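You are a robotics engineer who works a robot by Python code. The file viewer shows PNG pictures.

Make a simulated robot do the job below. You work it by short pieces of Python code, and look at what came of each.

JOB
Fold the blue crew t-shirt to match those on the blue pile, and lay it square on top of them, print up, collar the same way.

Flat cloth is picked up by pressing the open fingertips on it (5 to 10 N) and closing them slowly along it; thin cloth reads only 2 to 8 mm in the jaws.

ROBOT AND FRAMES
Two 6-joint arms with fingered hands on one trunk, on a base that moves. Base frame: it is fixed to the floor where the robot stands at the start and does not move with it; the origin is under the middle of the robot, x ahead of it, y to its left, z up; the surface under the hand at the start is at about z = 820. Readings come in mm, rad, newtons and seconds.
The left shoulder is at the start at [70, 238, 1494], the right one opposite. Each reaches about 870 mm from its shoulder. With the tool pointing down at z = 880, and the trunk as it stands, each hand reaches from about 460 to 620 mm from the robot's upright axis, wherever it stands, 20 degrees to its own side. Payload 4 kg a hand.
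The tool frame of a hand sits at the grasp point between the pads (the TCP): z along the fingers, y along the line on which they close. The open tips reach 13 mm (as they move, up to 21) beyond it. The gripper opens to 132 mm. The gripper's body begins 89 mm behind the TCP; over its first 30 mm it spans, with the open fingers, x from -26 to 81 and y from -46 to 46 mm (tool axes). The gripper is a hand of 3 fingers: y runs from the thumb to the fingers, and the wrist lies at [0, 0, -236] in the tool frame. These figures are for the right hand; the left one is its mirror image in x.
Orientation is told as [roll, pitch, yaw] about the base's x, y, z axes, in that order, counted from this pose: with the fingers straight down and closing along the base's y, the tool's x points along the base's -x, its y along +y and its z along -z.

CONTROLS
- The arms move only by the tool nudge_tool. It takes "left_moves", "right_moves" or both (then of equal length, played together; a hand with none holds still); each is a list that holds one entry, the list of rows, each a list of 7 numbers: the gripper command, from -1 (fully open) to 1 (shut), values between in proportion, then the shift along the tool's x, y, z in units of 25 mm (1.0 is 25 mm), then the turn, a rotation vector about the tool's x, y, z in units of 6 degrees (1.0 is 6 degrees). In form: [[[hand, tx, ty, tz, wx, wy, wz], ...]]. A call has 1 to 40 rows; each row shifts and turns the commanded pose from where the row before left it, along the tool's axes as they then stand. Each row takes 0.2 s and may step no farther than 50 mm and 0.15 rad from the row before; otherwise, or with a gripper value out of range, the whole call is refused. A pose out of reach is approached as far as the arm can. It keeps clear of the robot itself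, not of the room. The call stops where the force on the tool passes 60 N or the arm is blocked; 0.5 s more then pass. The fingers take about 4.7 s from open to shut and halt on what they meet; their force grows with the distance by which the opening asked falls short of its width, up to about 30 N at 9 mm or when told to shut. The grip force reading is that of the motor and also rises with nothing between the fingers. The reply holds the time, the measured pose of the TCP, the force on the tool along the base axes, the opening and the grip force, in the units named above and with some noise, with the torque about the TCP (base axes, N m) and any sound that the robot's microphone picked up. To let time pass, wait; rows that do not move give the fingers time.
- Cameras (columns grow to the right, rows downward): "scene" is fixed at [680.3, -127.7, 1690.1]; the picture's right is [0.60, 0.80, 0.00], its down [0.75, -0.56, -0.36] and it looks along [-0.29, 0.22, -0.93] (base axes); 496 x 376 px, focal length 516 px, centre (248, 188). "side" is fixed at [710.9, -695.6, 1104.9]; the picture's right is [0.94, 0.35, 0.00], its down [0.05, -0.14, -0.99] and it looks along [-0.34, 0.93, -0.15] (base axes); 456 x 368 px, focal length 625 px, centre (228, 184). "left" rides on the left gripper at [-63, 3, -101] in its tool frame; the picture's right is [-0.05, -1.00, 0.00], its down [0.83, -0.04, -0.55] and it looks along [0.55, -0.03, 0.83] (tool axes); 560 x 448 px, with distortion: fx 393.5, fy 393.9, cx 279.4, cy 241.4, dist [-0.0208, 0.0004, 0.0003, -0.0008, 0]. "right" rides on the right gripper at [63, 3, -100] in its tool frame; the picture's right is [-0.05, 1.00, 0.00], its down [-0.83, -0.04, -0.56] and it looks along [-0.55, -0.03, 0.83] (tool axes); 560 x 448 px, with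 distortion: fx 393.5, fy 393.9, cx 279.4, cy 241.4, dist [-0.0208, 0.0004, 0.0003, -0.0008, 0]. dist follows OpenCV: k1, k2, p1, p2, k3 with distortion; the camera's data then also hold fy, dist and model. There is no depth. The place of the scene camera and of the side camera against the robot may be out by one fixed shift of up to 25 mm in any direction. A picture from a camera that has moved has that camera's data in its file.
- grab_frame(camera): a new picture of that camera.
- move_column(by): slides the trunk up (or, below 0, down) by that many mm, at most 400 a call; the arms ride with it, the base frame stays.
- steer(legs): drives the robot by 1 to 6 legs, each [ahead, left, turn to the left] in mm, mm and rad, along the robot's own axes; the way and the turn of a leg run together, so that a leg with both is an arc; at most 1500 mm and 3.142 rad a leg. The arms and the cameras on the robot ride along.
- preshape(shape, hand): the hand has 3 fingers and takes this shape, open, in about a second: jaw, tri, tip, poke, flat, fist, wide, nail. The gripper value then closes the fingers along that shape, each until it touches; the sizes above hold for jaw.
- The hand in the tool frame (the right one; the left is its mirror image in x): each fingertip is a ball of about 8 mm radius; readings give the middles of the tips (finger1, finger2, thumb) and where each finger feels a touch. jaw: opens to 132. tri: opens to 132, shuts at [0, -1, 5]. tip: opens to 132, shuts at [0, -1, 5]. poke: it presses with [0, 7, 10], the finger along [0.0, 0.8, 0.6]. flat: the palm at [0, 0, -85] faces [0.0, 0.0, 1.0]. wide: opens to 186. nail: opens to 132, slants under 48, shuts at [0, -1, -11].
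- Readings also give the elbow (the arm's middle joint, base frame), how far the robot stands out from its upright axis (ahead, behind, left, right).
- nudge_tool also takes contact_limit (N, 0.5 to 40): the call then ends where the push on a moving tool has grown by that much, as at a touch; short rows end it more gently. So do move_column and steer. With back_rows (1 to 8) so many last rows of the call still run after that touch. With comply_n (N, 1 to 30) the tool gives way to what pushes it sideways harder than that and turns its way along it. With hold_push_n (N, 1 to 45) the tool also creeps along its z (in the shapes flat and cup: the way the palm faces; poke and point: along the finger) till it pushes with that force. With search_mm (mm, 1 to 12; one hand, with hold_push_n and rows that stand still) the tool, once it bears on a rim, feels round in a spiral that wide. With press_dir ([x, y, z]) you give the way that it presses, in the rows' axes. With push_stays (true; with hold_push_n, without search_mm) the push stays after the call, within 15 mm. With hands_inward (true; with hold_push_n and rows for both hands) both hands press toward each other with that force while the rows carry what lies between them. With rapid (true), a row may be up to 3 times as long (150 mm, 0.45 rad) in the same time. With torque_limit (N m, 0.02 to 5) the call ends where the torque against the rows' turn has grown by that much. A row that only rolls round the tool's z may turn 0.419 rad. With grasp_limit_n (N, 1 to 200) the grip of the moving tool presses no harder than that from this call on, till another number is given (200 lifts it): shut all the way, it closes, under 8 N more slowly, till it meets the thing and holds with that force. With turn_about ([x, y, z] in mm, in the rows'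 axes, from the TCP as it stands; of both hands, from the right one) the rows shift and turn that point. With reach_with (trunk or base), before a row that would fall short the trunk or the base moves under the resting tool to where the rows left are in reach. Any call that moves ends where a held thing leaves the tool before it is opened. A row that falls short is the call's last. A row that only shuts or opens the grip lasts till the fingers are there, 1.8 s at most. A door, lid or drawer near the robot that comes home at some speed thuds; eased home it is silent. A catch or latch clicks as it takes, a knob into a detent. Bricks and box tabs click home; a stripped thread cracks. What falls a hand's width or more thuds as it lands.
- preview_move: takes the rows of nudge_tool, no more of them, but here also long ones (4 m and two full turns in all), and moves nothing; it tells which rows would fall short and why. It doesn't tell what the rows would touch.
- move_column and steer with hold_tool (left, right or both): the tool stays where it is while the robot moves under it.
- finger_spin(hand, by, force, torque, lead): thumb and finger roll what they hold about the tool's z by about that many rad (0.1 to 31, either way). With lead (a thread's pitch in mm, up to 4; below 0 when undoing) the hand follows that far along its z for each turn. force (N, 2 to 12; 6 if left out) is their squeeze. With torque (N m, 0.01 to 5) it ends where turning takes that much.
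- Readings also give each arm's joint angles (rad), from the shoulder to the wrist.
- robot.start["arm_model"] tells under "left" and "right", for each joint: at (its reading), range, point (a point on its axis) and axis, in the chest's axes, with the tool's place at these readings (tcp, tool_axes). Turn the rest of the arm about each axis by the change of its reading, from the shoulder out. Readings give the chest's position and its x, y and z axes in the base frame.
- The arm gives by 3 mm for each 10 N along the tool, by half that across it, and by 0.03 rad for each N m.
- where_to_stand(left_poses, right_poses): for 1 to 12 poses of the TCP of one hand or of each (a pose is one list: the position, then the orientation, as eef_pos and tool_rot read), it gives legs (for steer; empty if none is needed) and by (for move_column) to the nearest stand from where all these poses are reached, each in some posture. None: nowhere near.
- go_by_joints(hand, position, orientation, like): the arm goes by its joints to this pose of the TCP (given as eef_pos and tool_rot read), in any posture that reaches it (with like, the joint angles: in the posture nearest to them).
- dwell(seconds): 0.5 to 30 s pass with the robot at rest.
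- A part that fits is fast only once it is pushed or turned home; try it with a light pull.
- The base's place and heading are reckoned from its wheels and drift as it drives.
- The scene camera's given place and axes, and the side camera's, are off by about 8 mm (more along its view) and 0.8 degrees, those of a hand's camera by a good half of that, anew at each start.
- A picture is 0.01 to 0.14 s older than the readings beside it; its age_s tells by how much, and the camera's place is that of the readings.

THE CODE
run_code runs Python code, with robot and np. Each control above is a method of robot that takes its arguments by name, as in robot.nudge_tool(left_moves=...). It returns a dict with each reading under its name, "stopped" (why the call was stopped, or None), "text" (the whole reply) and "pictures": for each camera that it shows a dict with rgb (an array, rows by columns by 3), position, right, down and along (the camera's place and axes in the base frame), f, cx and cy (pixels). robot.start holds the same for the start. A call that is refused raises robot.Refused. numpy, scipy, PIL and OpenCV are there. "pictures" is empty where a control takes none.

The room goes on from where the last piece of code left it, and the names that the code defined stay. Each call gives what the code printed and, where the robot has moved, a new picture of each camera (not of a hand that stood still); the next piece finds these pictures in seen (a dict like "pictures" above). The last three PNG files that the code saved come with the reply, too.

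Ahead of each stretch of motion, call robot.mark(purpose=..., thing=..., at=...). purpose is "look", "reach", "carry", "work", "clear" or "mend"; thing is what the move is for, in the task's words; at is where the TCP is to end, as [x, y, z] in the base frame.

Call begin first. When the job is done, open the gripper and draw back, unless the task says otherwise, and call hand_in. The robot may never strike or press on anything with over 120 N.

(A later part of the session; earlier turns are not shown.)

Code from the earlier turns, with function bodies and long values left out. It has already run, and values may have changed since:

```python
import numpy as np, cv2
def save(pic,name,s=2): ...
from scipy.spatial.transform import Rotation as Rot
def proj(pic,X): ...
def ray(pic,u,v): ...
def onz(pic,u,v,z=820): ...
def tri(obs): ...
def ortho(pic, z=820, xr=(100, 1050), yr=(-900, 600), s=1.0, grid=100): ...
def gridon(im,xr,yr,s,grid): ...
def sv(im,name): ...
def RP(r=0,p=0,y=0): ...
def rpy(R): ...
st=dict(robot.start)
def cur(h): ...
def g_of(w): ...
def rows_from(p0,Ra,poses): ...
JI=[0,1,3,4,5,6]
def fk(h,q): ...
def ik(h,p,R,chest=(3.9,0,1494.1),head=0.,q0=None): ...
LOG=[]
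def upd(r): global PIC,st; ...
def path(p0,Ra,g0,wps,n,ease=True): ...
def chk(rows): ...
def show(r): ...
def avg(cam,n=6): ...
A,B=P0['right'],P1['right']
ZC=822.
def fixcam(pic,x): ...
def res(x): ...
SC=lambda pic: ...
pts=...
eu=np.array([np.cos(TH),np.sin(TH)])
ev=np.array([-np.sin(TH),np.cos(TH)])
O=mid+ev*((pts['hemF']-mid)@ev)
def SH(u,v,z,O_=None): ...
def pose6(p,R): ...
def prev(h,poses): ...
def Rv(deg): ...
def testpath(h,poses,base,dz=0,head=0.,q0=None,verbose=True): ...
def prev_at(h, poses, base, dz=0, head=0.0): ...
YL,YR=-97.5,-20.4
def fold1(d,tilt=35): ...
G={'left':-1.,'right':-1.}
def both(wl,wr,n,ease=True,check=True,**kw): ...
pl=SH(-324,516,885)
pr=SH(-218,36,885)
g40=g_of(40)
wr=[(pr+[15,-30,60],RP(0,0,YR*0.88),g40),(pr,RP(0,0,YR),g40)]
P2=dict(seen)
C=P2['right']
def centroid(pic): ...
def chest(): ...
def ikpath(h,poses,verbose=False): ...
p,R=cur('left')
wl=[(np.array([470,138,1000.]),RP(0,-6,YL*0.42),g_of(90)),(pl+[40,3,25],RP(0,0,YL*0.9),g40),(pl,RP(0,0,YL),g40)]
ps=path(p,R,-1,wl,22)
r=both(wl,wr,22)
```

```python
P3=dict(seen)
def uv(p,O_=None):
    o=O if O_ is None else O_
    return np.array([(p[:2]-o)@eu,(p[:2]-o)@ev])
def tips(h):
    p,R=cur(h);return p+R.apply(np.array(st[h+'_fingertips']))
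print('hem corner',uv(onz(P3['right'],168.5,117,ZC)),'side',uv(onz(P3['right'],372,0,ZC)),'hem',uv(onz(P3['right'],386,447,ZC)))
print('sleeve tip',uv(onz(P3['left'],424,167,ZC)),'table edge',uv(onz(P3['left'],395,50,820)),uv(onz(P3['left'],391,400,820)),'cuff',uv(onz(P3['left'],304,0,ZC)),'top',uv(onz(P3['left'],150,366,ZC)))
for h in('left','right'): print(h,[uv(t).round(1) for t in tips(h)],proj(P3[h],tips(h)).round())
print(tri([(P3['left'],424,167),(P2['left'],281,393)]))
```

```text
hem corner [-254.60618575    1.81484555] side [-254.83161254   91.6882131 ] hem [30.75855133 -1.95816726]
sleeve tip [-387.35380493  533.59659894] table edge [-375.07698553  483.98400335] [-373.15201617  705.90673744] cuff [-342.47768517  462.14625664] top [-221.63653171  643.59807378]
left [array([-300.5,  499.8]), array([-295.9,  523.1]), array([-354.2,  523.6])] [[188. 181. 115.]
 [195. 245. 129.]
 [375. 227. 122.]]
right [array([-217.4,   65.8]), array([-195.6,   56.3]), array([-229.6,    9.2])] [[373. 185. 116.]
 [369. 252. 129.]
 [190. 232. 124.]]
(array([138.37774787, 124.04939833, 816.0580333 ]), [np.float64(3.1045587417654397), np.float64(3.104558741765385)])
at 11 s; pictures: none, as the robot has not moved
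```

```python
TX=Rot.from_euler('x',-1.3,degrees=True)
pl=SH(-333,519,840);pr=SH(-230,41,840)
robot.mark(purpose='reach',thing='blue t-shirt: near sleeve and near hem corner',at=pl.round().tolist())
r=both([(pl,RP(0,0,YL)*TX,g40)],[(pr,RP(0,0,YR)*TX,g40)],5)
z=[[g40,0,0,0,0,0,0]]*7
r=upd(robot.nudge_tool(left_moves=[z],right_moves=[z],hold_push_n=7));print(r['text'])
```

```text
stopped: None t 12.2
left [194.6, 114.6, 839.9] [  1.4   0.  -97.4] F [0.2, 0.1, 0.2] w 40.3 gf 0.0
right [335.9, -353.4, 839.6] [  1.5  -0.3 -20.6] F [-0.2, -0.1, 0.0] w 39.6 gf 0.1
time: 13.8
left_eef_pos: [194.8, 114.6, 836.0]
left_tool_rot: [0.023, 0.0, -1.698]
left_contact_force: [0.2, -0.1, 8.0]
left_mean force: [-0.11, -0.06, 4.94]
left_torque: [0.0, 0.2, 0.01]
left_grip_width: 39.6
left_grasp_force: 0.1
left_shape: jaw
left_fingertips: [[-12.1, 28.1, 4.8], [11.7, 27.8, 6.2], [0.0, -29.3, 3.4]]
left_joint angles: [-0.81, -0.005, 0.0, 1.874, -0.002, -1.044, -0.133]
left_elbow: [-71.0, 114.0, 1252.0]
right_eef_pos: [335.7, -353.8, 835.8]
right_tool_rot: [0.023, -0.007, -0.361]
right_contact_force: [-1.3, 0.2, 8.3]
right_mean force: [-0.7, 0.02, 5.21]
right_torque: [-0.19, 0.01, -0.01]
right_grip_width: 39.8
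right_grasp_force: 0.0
right_shape: jaw
right_fingertips: [[12.0, 27.7, 4.8], [-11.8, 28.2, 4.5], [-0.6, -28.8, 3.6]]
right_joint angles: [-0.417, -0.002, 0.0, 1.703, 0.019, -1.272, -1.215]
right_elbow: [38.0, -359.0, 1189.0]
left joints allow a turn about the tool's z of: [2.793, -3.142]
right joints allow a turn about the tool's z of: [4.189, -1.745]
trunk travel left (down, up): [-940.0, 0.0]
robot x, y, heading: [67.4, -121.0, 0.002]
stands out: [310.0, 270.0, 290.0, 300.0]
chest position: [69.3, -121.2, 1494.2]
chest axes: [[1.0, 0.0013, 0.0008], [-0.0013, 1.0, 0.0], [-0.0008, 0.0, 1.0]]
at 14 s; pictures: scene, right, left, side
```

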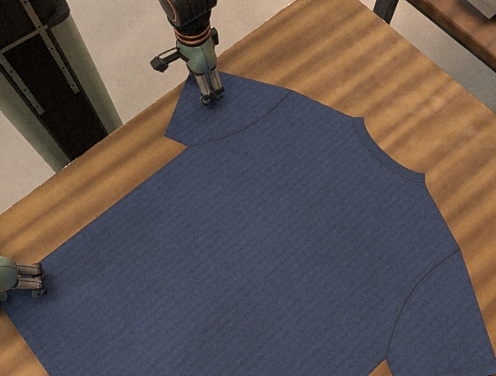

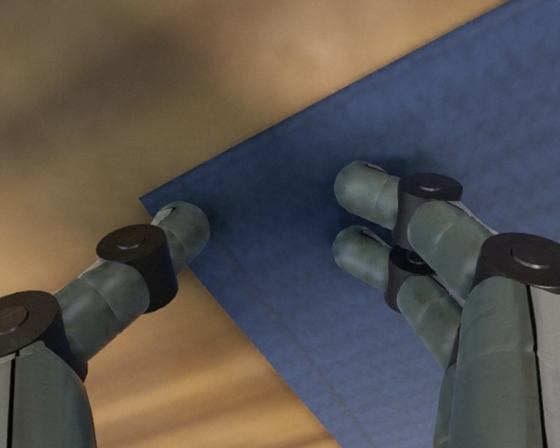

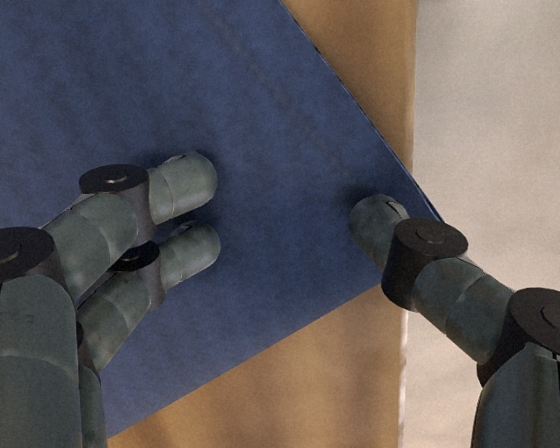

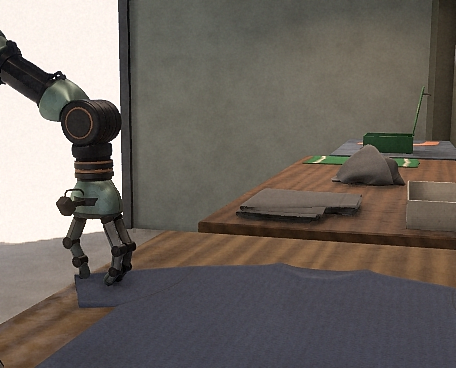

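```python
def closerows(w0,side=+1,step=3.6,roll=0.,tail=3):
    rows=[];w=w0;i=0
    while w>0.1:
        w1=w-step if w-step>3 else 0.
        rows.append([g_of(w1),0,side*min(w-w1,step)/2/25,0,(roll/6/2 if i<2 else 0),0,0]);w=w1;i+=1
    return rows+[[1.,0,0,0,0,0,0]]*tail
robot.mark(purpose='reach',thing='blue t-shirt: pinch near sleeve and hem corner',at=SH(-313,515,836).round().tolist())
z=closerows(40,roll=0.8)
r=upd(robot.nudge_tool(left_moves=[z],right_moves=[z],hold_push_n=7));print(r['text']);G['left']=G['right']=1.
```

```text
time: 17.1
left_eef_pos: [214.5, 112.3, 831.2]
left_tool_rot: [0.016, 0.007, -1.7]
left_contact_force: [-0.4, 0.9, 7.0]
left_mean force: [-0.47, 0.74, 6.19]
left_torque: [-0.05, 0.02, 0.0]
left_grip_width: 3.4
left_grasp_force: 30.2
left_shape: jaw
left_fingertips: [[-13.1, 1.1, 0.8], [11.8, 1.7, 1.7], [-0.3, 0.2, -2.1]]
left_joint angles: [-0.745, -0.021, 0.0, 1.841, -0.021, -1.08, -0.134]
left_elbow: [-55.0, 110.0, 1239.0]
right_eef_pos: [343.1, -335.1, 831.3]
right_tool_rot: [0.012, -0.007, -0.36]
right_contact_force: [-0.8, -0.8, 7.6]
right_mean force: [-0.43, -0.7, 6.44]
right_torque: [0.02, -0.03, 0.0]
right_grip_width: 1.9
right_grasp_force: 30.1
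right_shape: jaw
right_fingertips: [[11.6, 0.7, 1.8], [-12.3, -0.6, 0.4], [-0.4, 1.7, -1.9]]
right_joint angles: [-0.387, -0.066, 0.0, 1.667, -0.052, -1.269, -1.218]
right_elbow: [48.0, -338.0, 1187.0]
left joints allow a turn about the tool's z of: [2.793, -3.142]
right joints allow a turn about the tool's z of: [4.189, -1.745]
trunk travel left (down, up): [-940.0, 0.0]
robot x, y, heading: [67.4, -121.0, 0.002]
stands out: [310.0, 270.0, 290.0, 300.0]
chest position: [69.4, -121.1, 1494.2]
chest axes: [[1.0, 0.0013, 0.0007], [-0.0013, 1.0, -0.0001], [-0.0007, 0.0001, 1.0]]
at 17 s; pictures: scene, right, left, side
```

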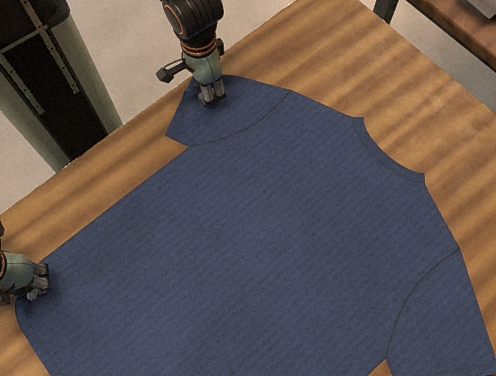

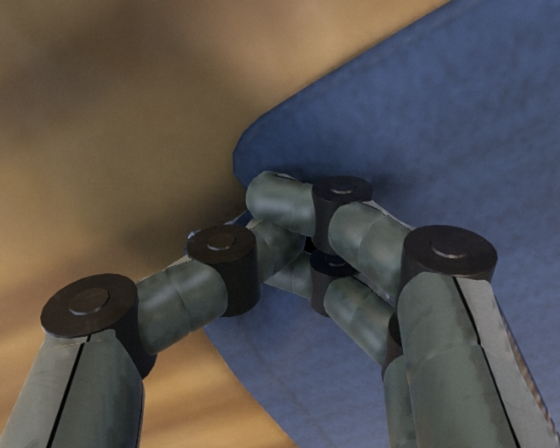

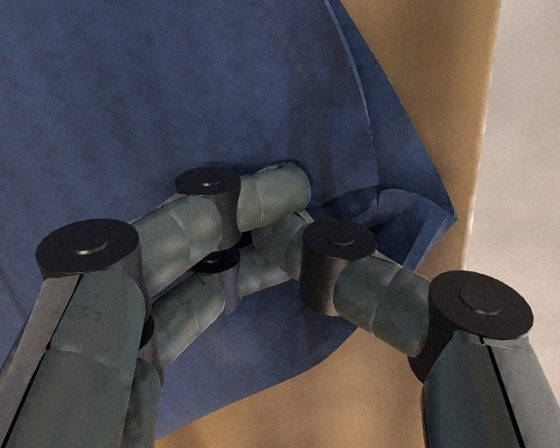

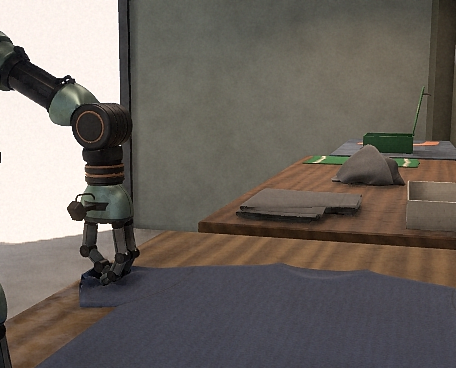

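```python
P4={k:avg(k,4) for k in('left','right','side')}
def crop(pic,x0,x1,y0,y1,s,gam=0.7):
    im=(255*(pic['rgb'][y0:y1,x0:x1]/255.)**gam).astype(np.uint8);return cv2.resize(im,None,fx=s,fy=s,interpolation=cv2.INTER_CUBIC)
sv(crop(P4['left'],150,500,100,400,3.5),'a.png');sv(crop(P4['right'],130,430,80,380,3.5),'b.png');sv(crop(P4['side'],50,170,220,330,8),'c.png')
```

```text
at 17 s; pictures: a.png, b.png, c.png
```

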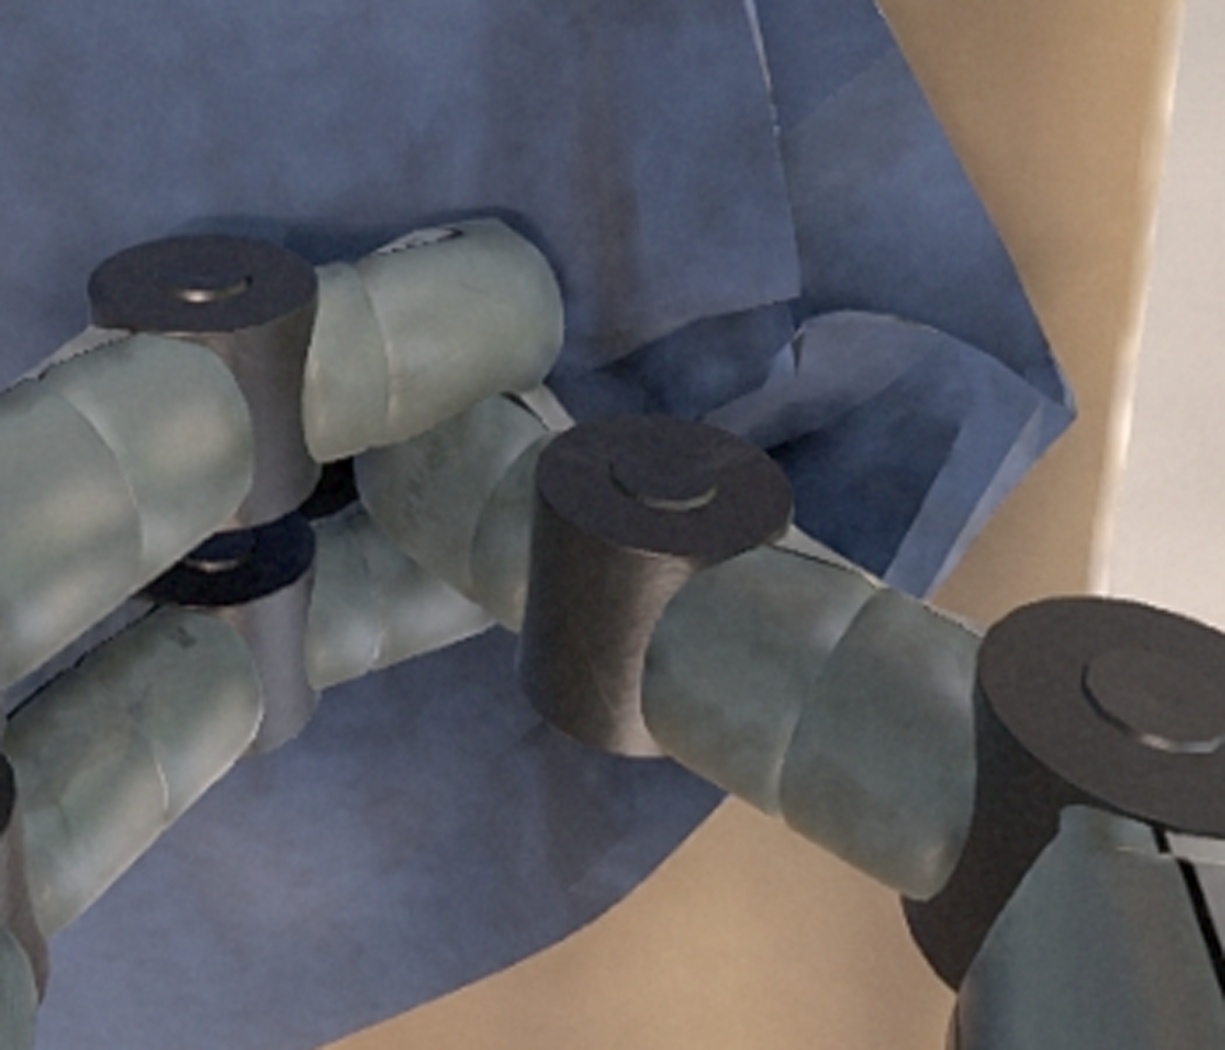

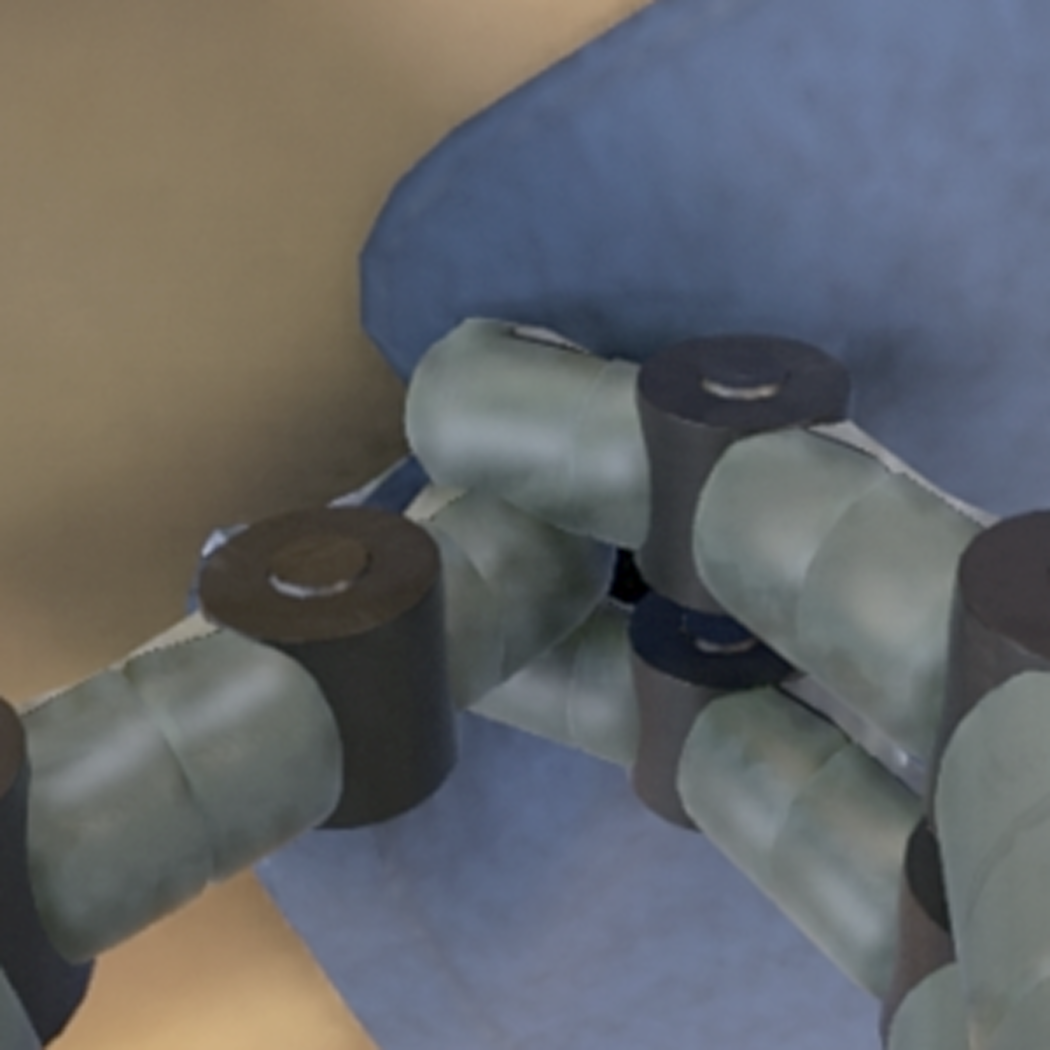

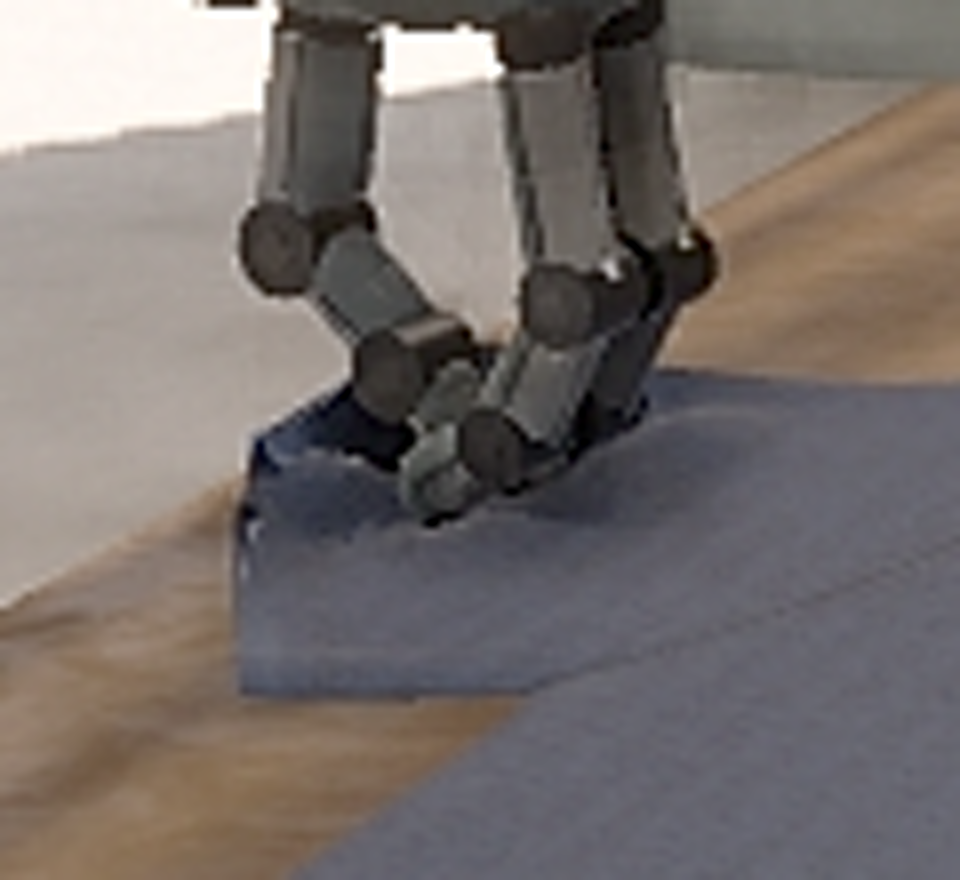

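```python
pL,RL=cur('left');pR,RR=cur('right');print(uv(pL),uv(pR))
U3=np.r_[eu,0];V3=np.r_[ev,0];Z3=np.array([0,0,1.])
robot.mark(purpose='work',thing='blue t-shirt: draw it nearer',at=(pL-U3*130+Z3*25).round().tolist())
r=both([(pL-U3*4+Z3*14,RP(0,0,YL),1),(pL-U3*25+Z3*27,RP(0,0,YL),1)],[(pR-U3*4+Z3*14,RP(0,0,YR),1),(pR-U3*25+Z3*27,RP(0,0,YR),1)],5);print(r['text'])
```

```text
[-312.83726926  515.35927399] [-220.53250424   59.0868221 ]
stopped: stopped in row 4 (left hand): the held thing left the tool; the commanded pose is now the measured one t 18.2
left [201.4, 111.6, 850.7] [ -0.2  -0.4 -97.6] F [0.4, 0.0, 0.2] w 0.2 gf 30.2
right [329.5, -335.8, 850.9] [  0.2   0.3 -20.6] F [-0.3, -0.2, 0.1] w 0.0 gf 30.0
time: 18.2
left_eef_pos: [201.4, 111.6, 850.7]
left_tool_rot: [-0.004, -0.007, -1.703]
left_contact_force: [0.4, 0.0, 0.2]
left_torque: [0.01, 0.06, -0.01]
left_grip_width: 0.2
left_grasp_force: 30.2
left_shape: jaw
left_fingertips: [[-12.5, 1.5, 2.2], [11.9, 0.9, 2.7], [0.0, 2.0, -2.0]]
left_joint angles: [-0.799, -0.016, 0.0, 1.929, -0.007, -1.133, -0.143]
left_elbow: [-69.0, 111.0, 1250.0]
right_eef_pos: [329.5, -335.8, 850.9]
right_tool_rot: [0.004, 0.005, -0.36]
right_contact_force: [-0.3, -0.2, 0.1]
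right_torque: [0.03, -0.05, 0.0]
right_grip_width: 0.0
right_grasp_force: 30.0
right_shape: jaw
right_fingertips: [[11.9, 0.5, 2.1], [-12.3, -0.6, 0.4], [-0.2, 2.2, 0.1]]
right_joint angles: [-0.438, -0.075, 0.0, 1.766, -0.066, -1.332, -1.227]
right_elbow: [32.0, -335.0, 1192.0]
left joints allow a turn about the tool's z of: [2.793, -3.142]
right joints allow a turn about the tool's z of: [4.189, -1.745]
trunk travel left (down, up): [-940.0, 0.0]
robot x, y, heading: [67.4, -121.0, 0.002]
stands out: [300.0, 270.0, 290.0, 300.0]
chest position: [69.5, -121.0, 1494.0]
chest axes: [[1.0, 0.0013, 0.0007], [-0.0013, 1.0, -0.0002], [-0.0007, 0.0002, 1.0]]
stopped in row 4 (left hand): the held thing left the tool; the commanded pose is now the measured one
at 18 s; pictures: scene, right, left, side
```

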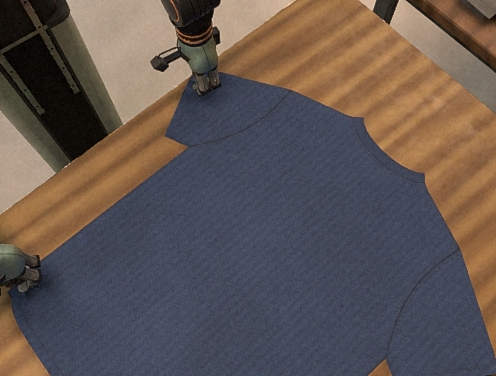

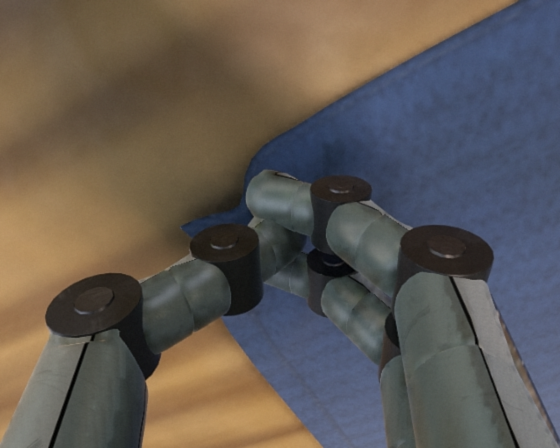

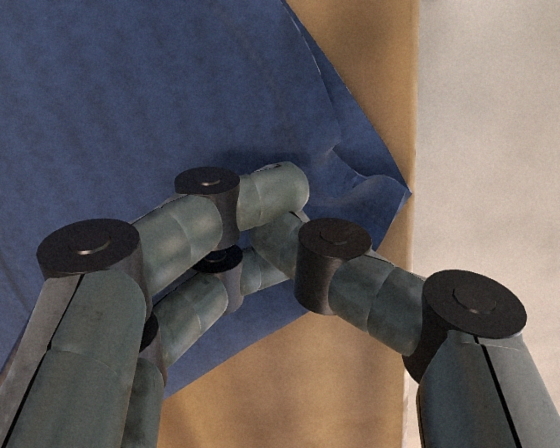

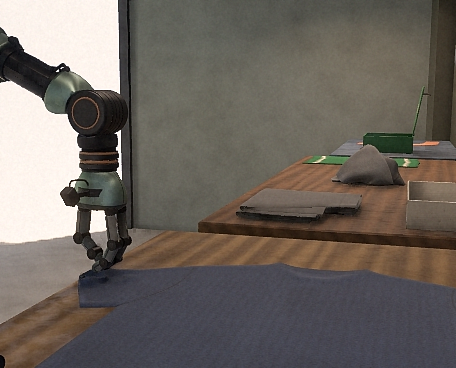

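```python
P5={k:avg(k,4) for k in('left','right','side','scene')}
sv(crop(P5['left'],150,500,60,400,3),'a.png');sv(crop(P5['right'],130,430,80,380,3.5),'b.png');sv(crop(P5['side'],50,170,220,330,8),'c.png')
print('corner before lift',uv(onz(P4['right'],189,233,825)),'now',uv(onz(P5['right'],183,227,824)),'bulge',uv(onz(P5['right'],248,165,830)),uv(onz(P5['right'],520,0,824)))
print('sleeve tip before lift',uv(onz(P4['left'],457,217,824)),'now',uv(onz(P5['left'],412,193,824)),'top layer',uv(onz(P4['left'],378,186,828)),uv(onz(P5['left'],336,146,828)))
for r_ in LOG[-3:]:print([r_.get(k) for k in r_ if 'touch' in k])
```

```text
corner before lift [-231.0960842    31.12262702] now [-239.13975003   19.80147023] bulge [-250.96368607   56.09564894] [-255.59098563  147.47898697]
sleeve tip before lift [-367.80758579  523.61214761] now [-372.75822844  524.68897604] top layer [-342.5918644   506.98312259] [-346.65547087  501.21136997]
[]
[]
[]
at 18 s; pictures: a.png, b.png, c.png
```

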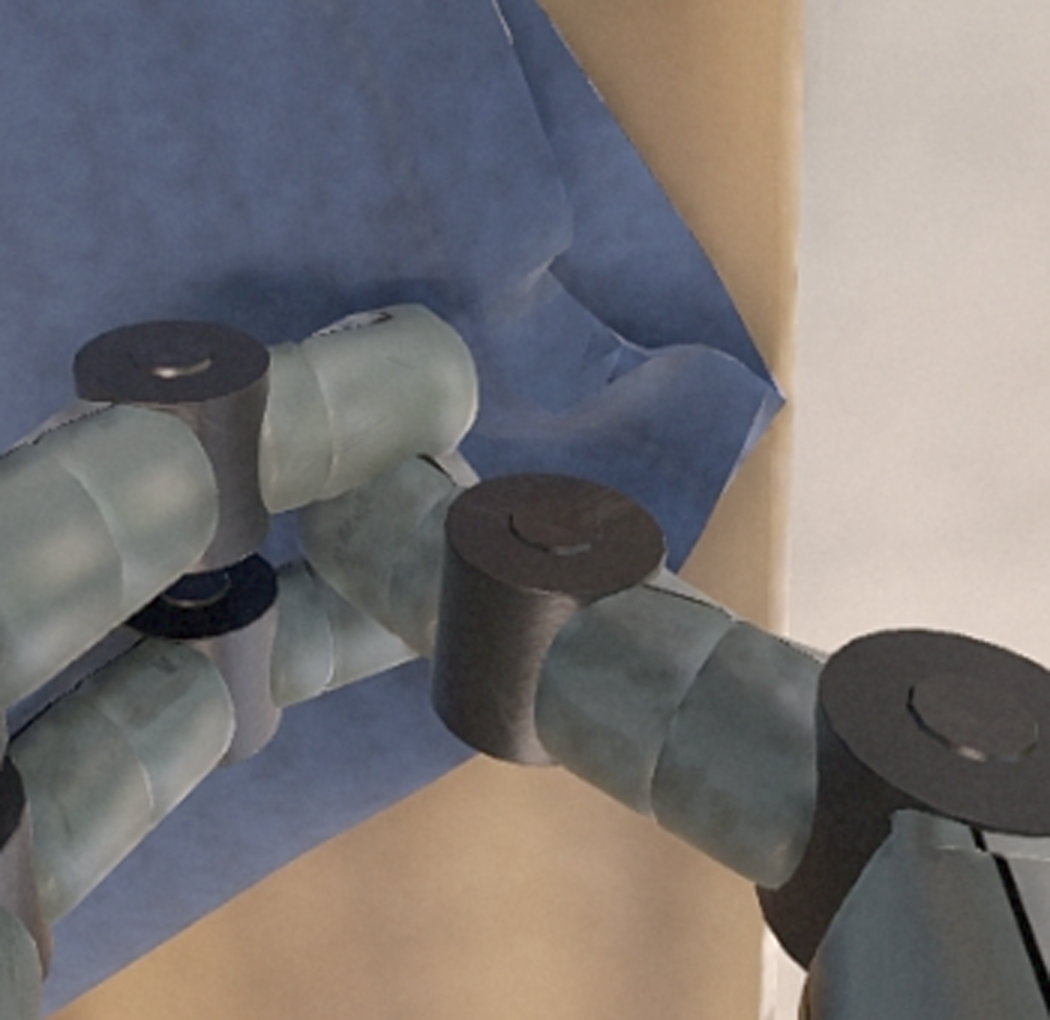

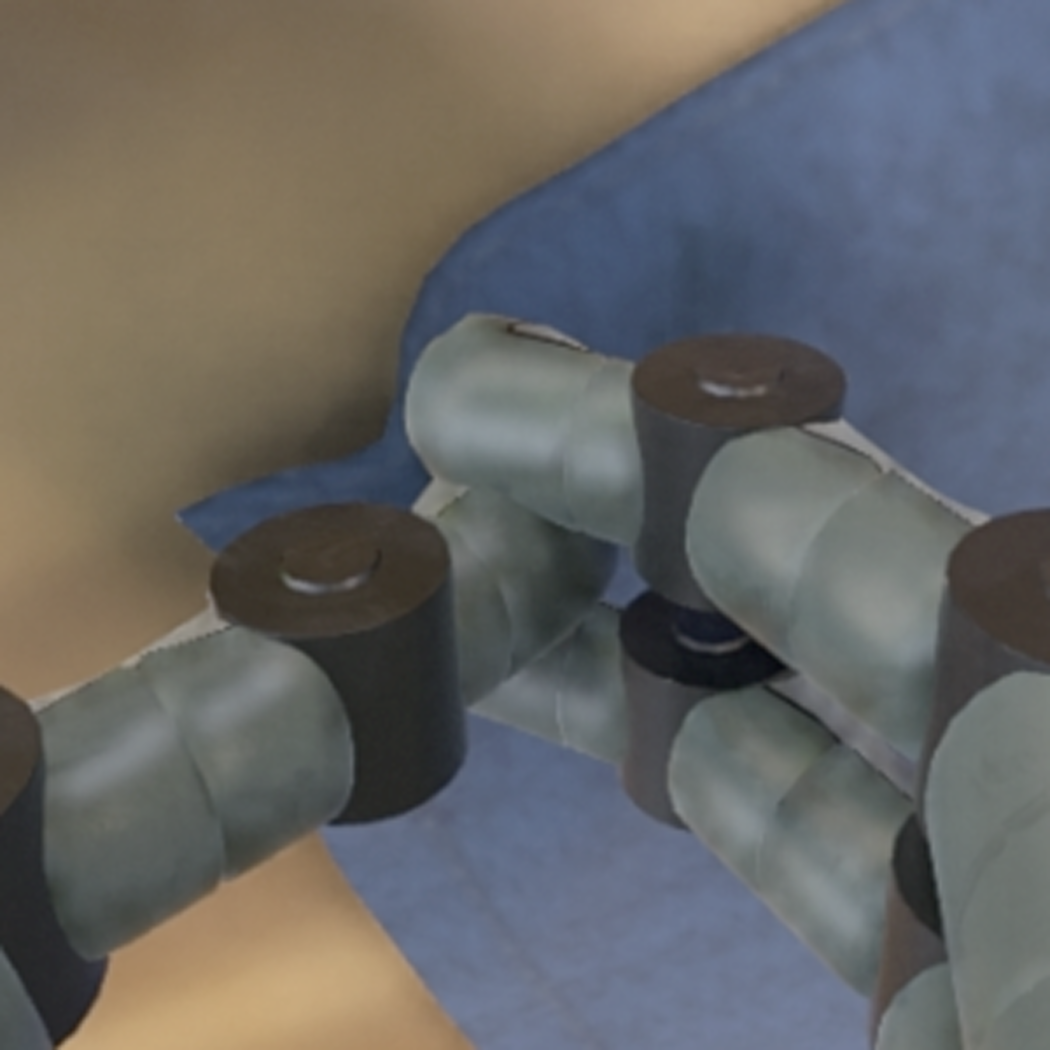

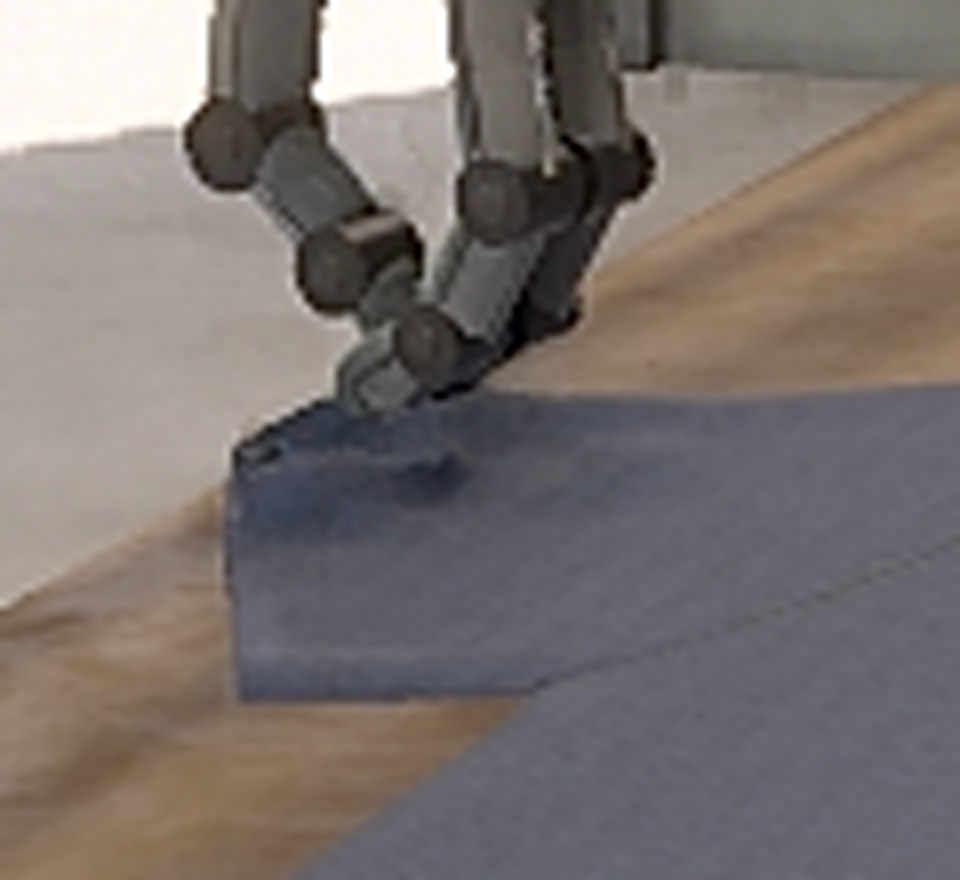

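```python
W=85;gw=g_of(W)
YL=-94.;YR=9.
def place(thumb,yaw,w,z):
    R=RP(0,0,yaw);return SH(*thumb,z)+R.apply([0,1,0])*(w/2+9),R
pl,RL=place((-350,521),YL,W,840);pr,RR=place((-229,28),YR,W,840)
print(uv(pl),uv(pr))
robot.mark(purpose='mend',thing='blue t-shirt: pinch near sleeve and hem corner again, wider',at=pl.round().tolist())
r=both([(pl+Z3*17,RL,gw)],[(pr+Z3*17,RR,gw)],16)
print(r['left_fingertips'],r['right_fingertips'])
r=both([(pl,RL,gw)],[(pr,RR,gw)],3)
z=[[gw,0,0,0,0,0,0]]*7
r=upd(robot.nudge_tool(left_moves=[z],right_moves=[z],hold_push_n=8));print(r['text'])
```

```text
[-299.07904638  513.29892981] [-232.95102995   79.34821674]
stopped: None t 22.4
left [229.1, 110.9, 856.6] [ -0.1  -0.1 -93.9] F [0.0, 0.1, 0.0] w 82.8 gf 0.1
right [329.5, -315.6, 856.9] [0.  0.2 9.1] F [-0.1, -0.4, 0.1] w 82.1 gf 0.1
[[-11.5, 50.0, 5.5], [11.7, 49.5, 5.4], [0.3, -50.9, 4.6]] [[12.1, 51.1, 4.8], [-12.0, 49.3, 5.2], [-0.1, -51.3, 4.1]]
stopped: None t 23.5
left [228.8, 111.6, 840.1] [ -0.1  -0.1 -93.9] F [0.2, 0.0, 0.5] w 82.8 gf 0.1
right [329.0, -315.3, 839.8] [0.  0.2 9.1] F [-0.4, -0.1, 0.1] w 82.1 gf 0.1
time: 25.5
left_eef_pos: [228.5, 111.8, 835.1]
left_tool_rot: [0.01, 0.002, -1.639]
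left_contact_force: [-1.3, -0.5, 9.8]
left_mean force: [-0.51, -0.04, 5.6]
left_torque: [-0.05, -0.19, -0.01]
left_grip_width: 85.2
left_grasp_force: 0.1
left_shape: jaw
left_fingertips: [[-12.1, 50.2, 4.9], [11.6, 51.4, 5.3], [0.4, -52.4, 4.4]]
left_joint angles: [-0.71, -0.019, 0.0, 1.845, -0.017, -1.126, -0.075]
left_elbow: [-46.0, 110.0, 1232.0]
right_eef_pos: [328.7, -315.5, 835.1]
right_tool_rot: [0.004, -0.005, 0.157]
right_contact_force: [-0.4, 0.2, 7.5]
right_mean force: [-0.53, -0.16, 6.0]
right_torque: [0.12, -0.03, 0.0]
right_grip_width: 85.2
right_grasp_force: 0.1
right_shape: jaw
right_fingertips: [[12.1, 51.1, 4.8], [-11.9, 50.5, 4.5], [0.2, -51.8, 3.8]]
right_joint angles: [-0.428, -0.136, 0.0, 1.7, -0.124, -1.267, -1.747]
right_elbow: [36.0, -316.0, 1193.0]
left joints allow a turn about the tool's z of: [2.793, -2.967]
right joints allow a turn about the tool's z of: [4.712, -1.222]
trunk travel left (down, up): [-940.0, 0.0]
robot x, y, heading: [67.4, -121.0, 0.002]
stands out: [300.0, 270.0, 290.0, 300.0]
chest position: [69.0, -121.2, 1494.2]
chest axes: [[1.0, 0.0013, 0.001], [-0.0013, 1.0, 0.0], [-0.001, 0.0, 1.0]]
at 26 s; pictures: scene, right, left, side
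```

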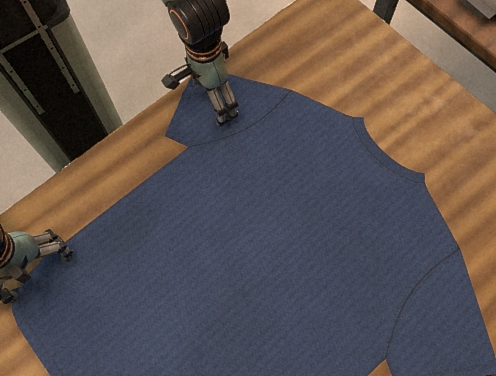

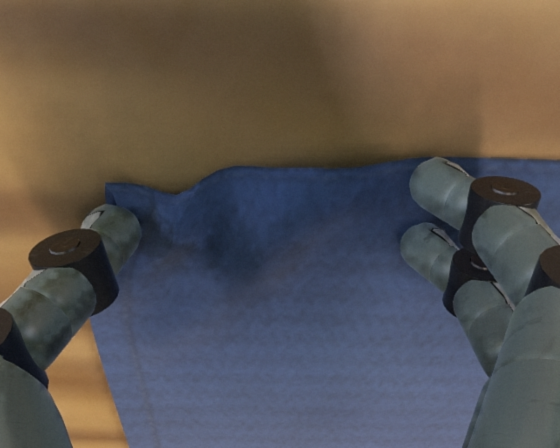

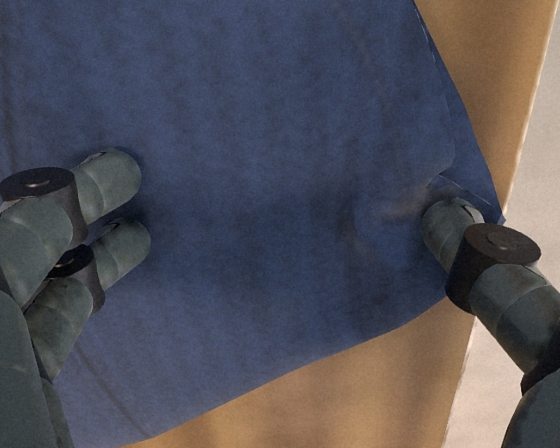

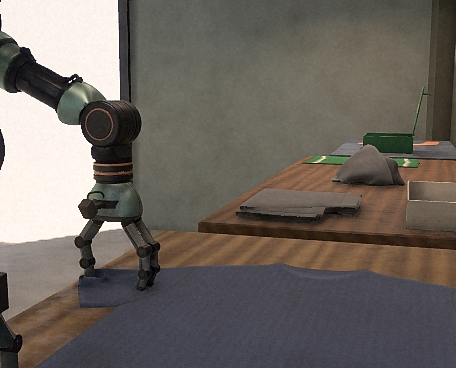

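```python
def sweep(w0,w1,step=4.,side=1.):
    n=int(round((w0-w1)/step));ws=np.linspace(w0,w1,n+1)
    return [[g_of(ws[i+1]),0,side*(ws[i]-ws[i+1])/2/25,0,0,0,0] for i in range(n)]
z=sweep(85,21)
r=upd(robot.nudge_tool(left_moves=[z],right_moves=[z],hold_push_n=8));print(r['text']);G['left']=G['right']=g_of(21)
```

```text
time: 28.3
left_eef_pos: [246.7, 110.8, 835.0]
left_tool_rot: [0.002, 0.003, -1.639]
left_contact_force: [-0.1, -0.2, 5.9]
left_torque: [0.01, 0.02, 0.0]
left_grip_width: 35.5
left_grasp_force: 0.1
left_shape: jaw
left_fingertips: [[-11.9, 23.9, 3.8], [12.2, 23.5, 4.2], [-0.1, -24.9, 2.7]]
left_joint angles: [-0.658, -0.024, 0.0, 1.827, -0.024, -1.168, -0.075]
left_elbow: [-32.0, 108.0, 1223.0]
right_eef_pos: [327.8, -302.4, 834.3]
right_tool_rot: [-0.007, -0.004, 0.162]
right_contact_force: [0.2, -0.9, 4.5]
right_torque: [0.06, 0.0, -0.01]
right_grip_width: 36.0
right_grasp_force: 0.0
right_shape: jaw
right_fingertips: [[12.0, 22.6, 4.6], [-11.9, 22.9, 3.8], [-0.2, -24.7, 3.1]]
right_joint angles: [-0.433, -0.187, 0.0, 1.693, -0.185, -1.253, -1.752]
right_elbow: [36.0, -300.0, 1196.0]
left joints allow a turn about the tool's z of: [2.793, -2.967]
right joints allow a turn about the tool's z of: [4.712, -1.222]
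the right upper arm leant on something, up to 67 N
trunk travel left (down, up): [-940.0, 0.0]
robot x, y, heading: [67.4, -121.0, 0.002]
stands out: [290.0, 270.0, 290.0, 300.0]
chest position: [70.2, -121.2, 1494.2]
chest axes: [[1.0, 0.0013, 0.0003], [-0.0013, 1.0, 0.0], [-0.0003, 0.0, 1.0]]
hardest press of base, trunk or arm so far: 67 N
stops so far: 1
stopped in row 11 (right hand): the arm was blocked (upper arm on the robot's body); the commanded pose is now the measured one
at 28 s; hardest press of base, trunk or arm so far: 67 N; pictures: scene, right, left, side
```

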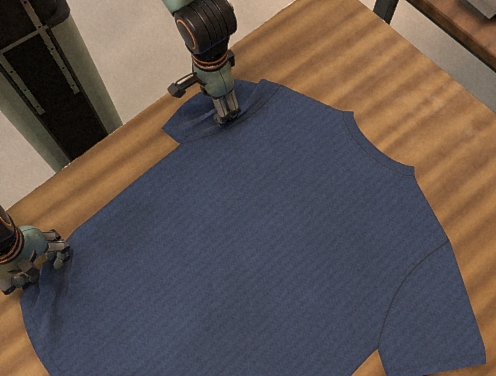

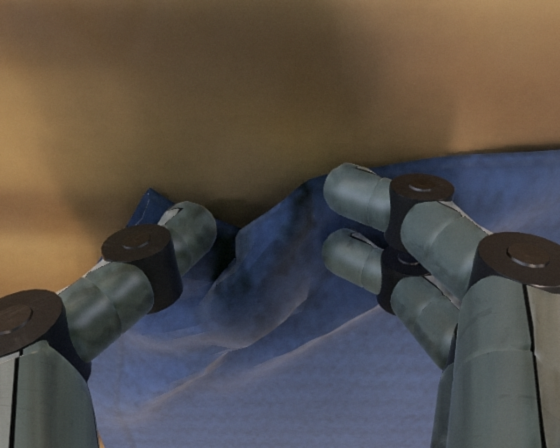

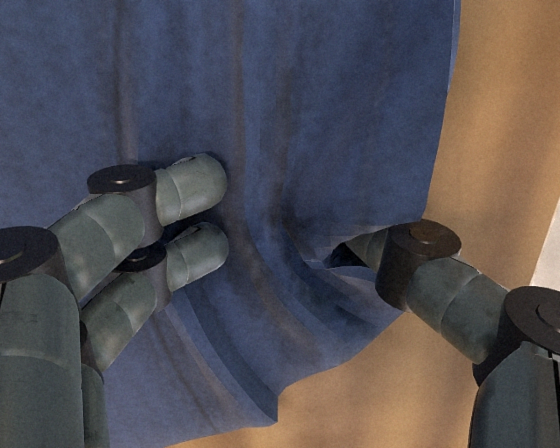

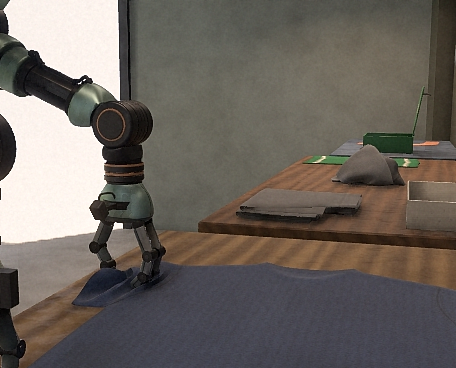

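```python
ws=[32,28,24,20,16,12,8,4,0,0,0,0]
zl=[[g_of(w),0,0,0,0,0,0] for w in ws]
zr=[[g_of(w),0,(-2.5/25 if i<2 else 0),0,0,0,0] for i,w in enumerate(ws)]
print(robot.preview_move(left_moves=[zl],right_moves=[zr])['text'])
r=upd(robot.nudge_tool(left_moves=[zl],right_moves=[zr],hold_push_n=7));print(r['text']);G['left']=G['right']=1.
```

```text
every row is in reach
left fingertips at the last pose, as now bent (base frame): [[266.0, 97.0, 830.0], [268.0, 121.0, 830.0], [226.0, 112.0, 831.0]]
right fingertips at the last pose, as now bent (base frame): [[312.0, -286.0, 827.0], [336.0, -281.0, 829.0], [331.0, -328.0, 830.0]]
time: 34.3
left_eef_pos: [247.8, 110.6, 833.1]
left_tool_rot: [0.003, 0.002, -1.639]
left_contact_force: [1.2, -0.6, 7.6]
left_mean force: [0.49, -0.48, 6.92]
left_torque: [-0.01, -0.03, 0.0]
left_grip_width: 11.0
left_grasp_force: 29.9
left_shape: jaw
left_fingertips: [[-12.2, 7.8, 3.2], [12.1, 8.5, 3.5], [-0.2, -9.0, 1.0]]
left_joint angles: [-0.653, -0.024, 0.0, 1.819, -0.024, -1.162, -0.075]
left_elbow: [-31.0, 108.0, 1222.0]
right_eef_pos: [328.4, -305.0, 832.9]
right_tool_rot: [-0.004, -0.007, 0.161]
right_contact_force: [-0.6, 2.1, 6.6]
right_mean force: [-0.67, 1.07, 7.21]
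right_torque: [0.06, -0.06, 0.02]
right_grip_width: 6.7
right_grasp_force: 30.1
right_shape: jaw
right_fingertips: [[12.0, 5.3, 2.9], [-11.5, 8.0, 2.2], [0.3, -4.6, 0.7]]
right_joint angles: [-0.431, -0.173, 0.0, 1.689, -0.168, -1.25, -1.751]
right_elbow: [36.0, -304.0, 1195.0]
left joints allow a turn about the tool's z of: [2.793, -2.967]
right joints allow a turn about the tool's z of: [4.712, -1.222]
the right upper arm leant on something, up to 9 N
trunk travel left (down, up): [-940.0, 0.0]
robot x, y, heading: [67.4, -121.0, 0.002]
stands out: [290.0, 270.0, 290.0, 300.0]
chest position: [70.0, -120.7, 1494.0]
chest axes: [[1.0, 0.0013, 0.0004], [-0.0013, 1.0, -0.0003], [-0.0004, 0.0003, 1.0]]
hardest press of base, trunk or arm so far: 67 N
stops so far: 1
at 34 s; hardest press of base, trunk or arm so far: 67 N; pictures: scene, right, left, side
```

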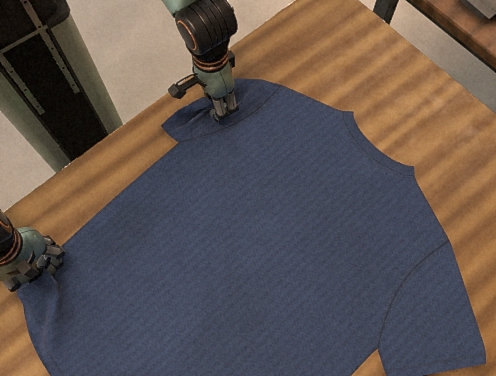

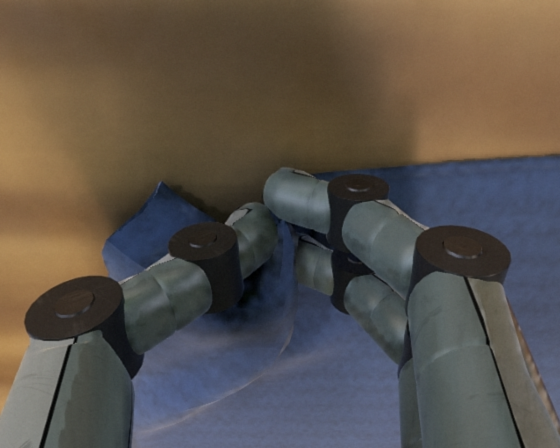

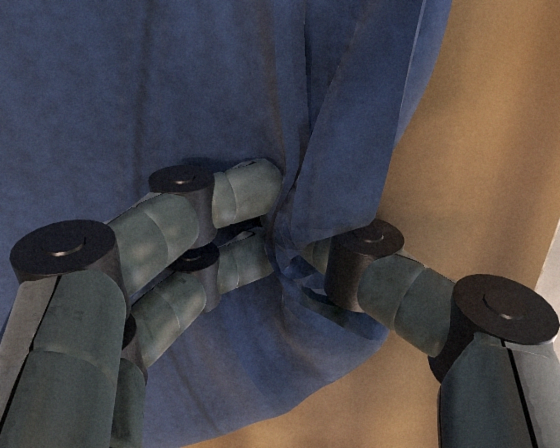

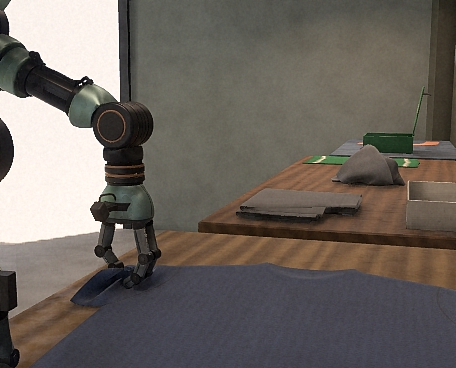

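```python
Lq=P2['left']
print([ (n,(uv(onz(Lq,*a,ZC))-uv(np.r_[pts[n],0])).round()) for n,a in [('colF',(83,99)),('colN',(124,237)),('pitN',(362,335)),('cuffLowN',(371,357)),('tipN',(281,393))]])
def elbows(h,poses):
    c,hd=chest();q=np.array(st[h+'_joint angles']);o=[]
    for ps in poses:
        q,e,mg=ik(h,ps[0],ps[1],chest=c,head=hd,q0=q);o.append(np.r_[fk(h,q)[2][3],e,mg])
    return np.array(o)
def Ru(deg): return Rot.from_rotvec(U3*np.radians(deg))   # + : fingers swing toward +v
pL,RL=cur('left');pR,RR=cur('right');print(uv(pL),uv(pR))
wl=[(pL-U3*8+Z3*12-V3*5,Ru(-3)*RP(0,0,YL),1),(pL-U3*90+Z3*22-V3*14,Ru(-10)*RP(0,0,YL),1)]
wr=[(pR-U3*8+Z3*12-V3*7,Ru(4)*RP(0,0,YR),1),(pR-U3*90+Z3*22-V3*14,Ru(10)*RP(0,0,YR),1)]
for h,w in(('left',wl),('right',wr)):
    p,R=cur(h);print(elbows(h,path(p,R,1,w,10)).round(1)[::3])
robot.mark(purpose='work',thing='blue t-shirt: draw it nearer',at=wl[-1][0].round().tolist())
r=both(wl,wr,10);print(r['text'])
```

```text
[('colF', array([ 1., -1.])), ('colN', array([-1., -0.])), ('pitN', array([ 1., -2.])), ('cuffLowN', array([ 0., -0.])), ('tipN', array([ 2., -1.]))]
[-279.78087078  510.99412572] [-232.77116613   90.26879053]
[[-1.059e+02  2.324e+02 -2.715e+02  0.000e+00  4.000e-01]
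 [-1.249e+02  2.402e+02 -2.586e+02  0.000e+00  4.000e-01]
 [-1.504e+02  2.473e+02 -2.375e+02  0.000e+00  3.000e-01]
 [-1.690e+02  2.559e+02 -2.186e+02  0.000e+00  2.000e-01]]
[[-3.820e+01 -1.910e+02 -3.003e+02  0.000e+00  3.000e-01]
 [-5.580e+01 -2.170e+02 -2.966e+02  0.000e+00  3.000e-01]
 [-8.650e+01 -2.376e+02 -2.828e+02  0.000e+00  4.000e-01]
 [-1.121e+02 -2.493e+02 -2.672e+02  0.000e+00  4.000e-01]]
stopped: None t 36.9
left [158.2, 89.5, 852.8] [  1.3  -9.7 -93.9] F [0.7, -0.5, 0.0] w 9.6 gf 29.4
right [239.5, -327.8, 852.3] [ 9.8 -0.5  8.8] F [0.0, 0.5, -0.5] w 6.2 gf 29.9
time: 36.9
left_eef_pos: [158.2, 89.5, 852.8]
left_tool_rot: [0.023, -0.169, -1.639]
left_contact_force: [0.7, -0.5, 0.0]
left_torque: [0.03, 0.04, -0.01]
left_grip_width: 9.6
left_grasp_force: 29.4
left_shape: jaw
left_fingertips: [[-12.2, 7.8, 3.2], [12.5, 6.6, 2.8], [0.4, -9.0, 1.8]]
left_joint angles: [-0.923, 0.056, 0.0, 1.941, 0.241, -1.011, -0.15]
left_elbow: [-97.0, 134.0, 1277.0]
right_eef_pos: [239.5, -327.8, 852.3]
right_tool_rot: [0.171, -0.009, 0.154]
right_contact_force: [0.0, 0.5, -0.5]
right_torque: [0.03, -0.01, 0.0]
right_grip_width: 6.2
right_grasp_force: 29.9
right_shape: jaw
right_fingertips: [[12.0, 5.3, 2.9], [-12.5, 7.7, 2.2], [0.3, -4.6, 0.7]]
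right_joint angles: [-0.688, 0.037, 0.0, 1.887, 0.213, -1.222, -1.775]
right_elbow: [-39.0, -371.0, 1228.0]
left joints allow a turn about the tool's z of: [2.793, -3.142]
right joints allow a turn about the tool's z of: [4.712, -1.222]
trunk travel left (down, up): [-940.0, 0.0]
robot x, y, heading: [67.4, -121.0, 0.002]
stands out: [270.0, 270.0, 300.0, 300.0]
chest position: [70.0, -121.3, 1494.0]
chest axes: [[1.0, 0.0013, 0.0003], [-0.0013, 1.0, 0.0], [-0.0003, 0.0, 1.0]]
hardest press of base, trunk or arm so far: 67 N
stops so far: 1
at 37 s; hardest press of base, trunk or arm so far: 67 N; pictures: scene, right, left, side
```

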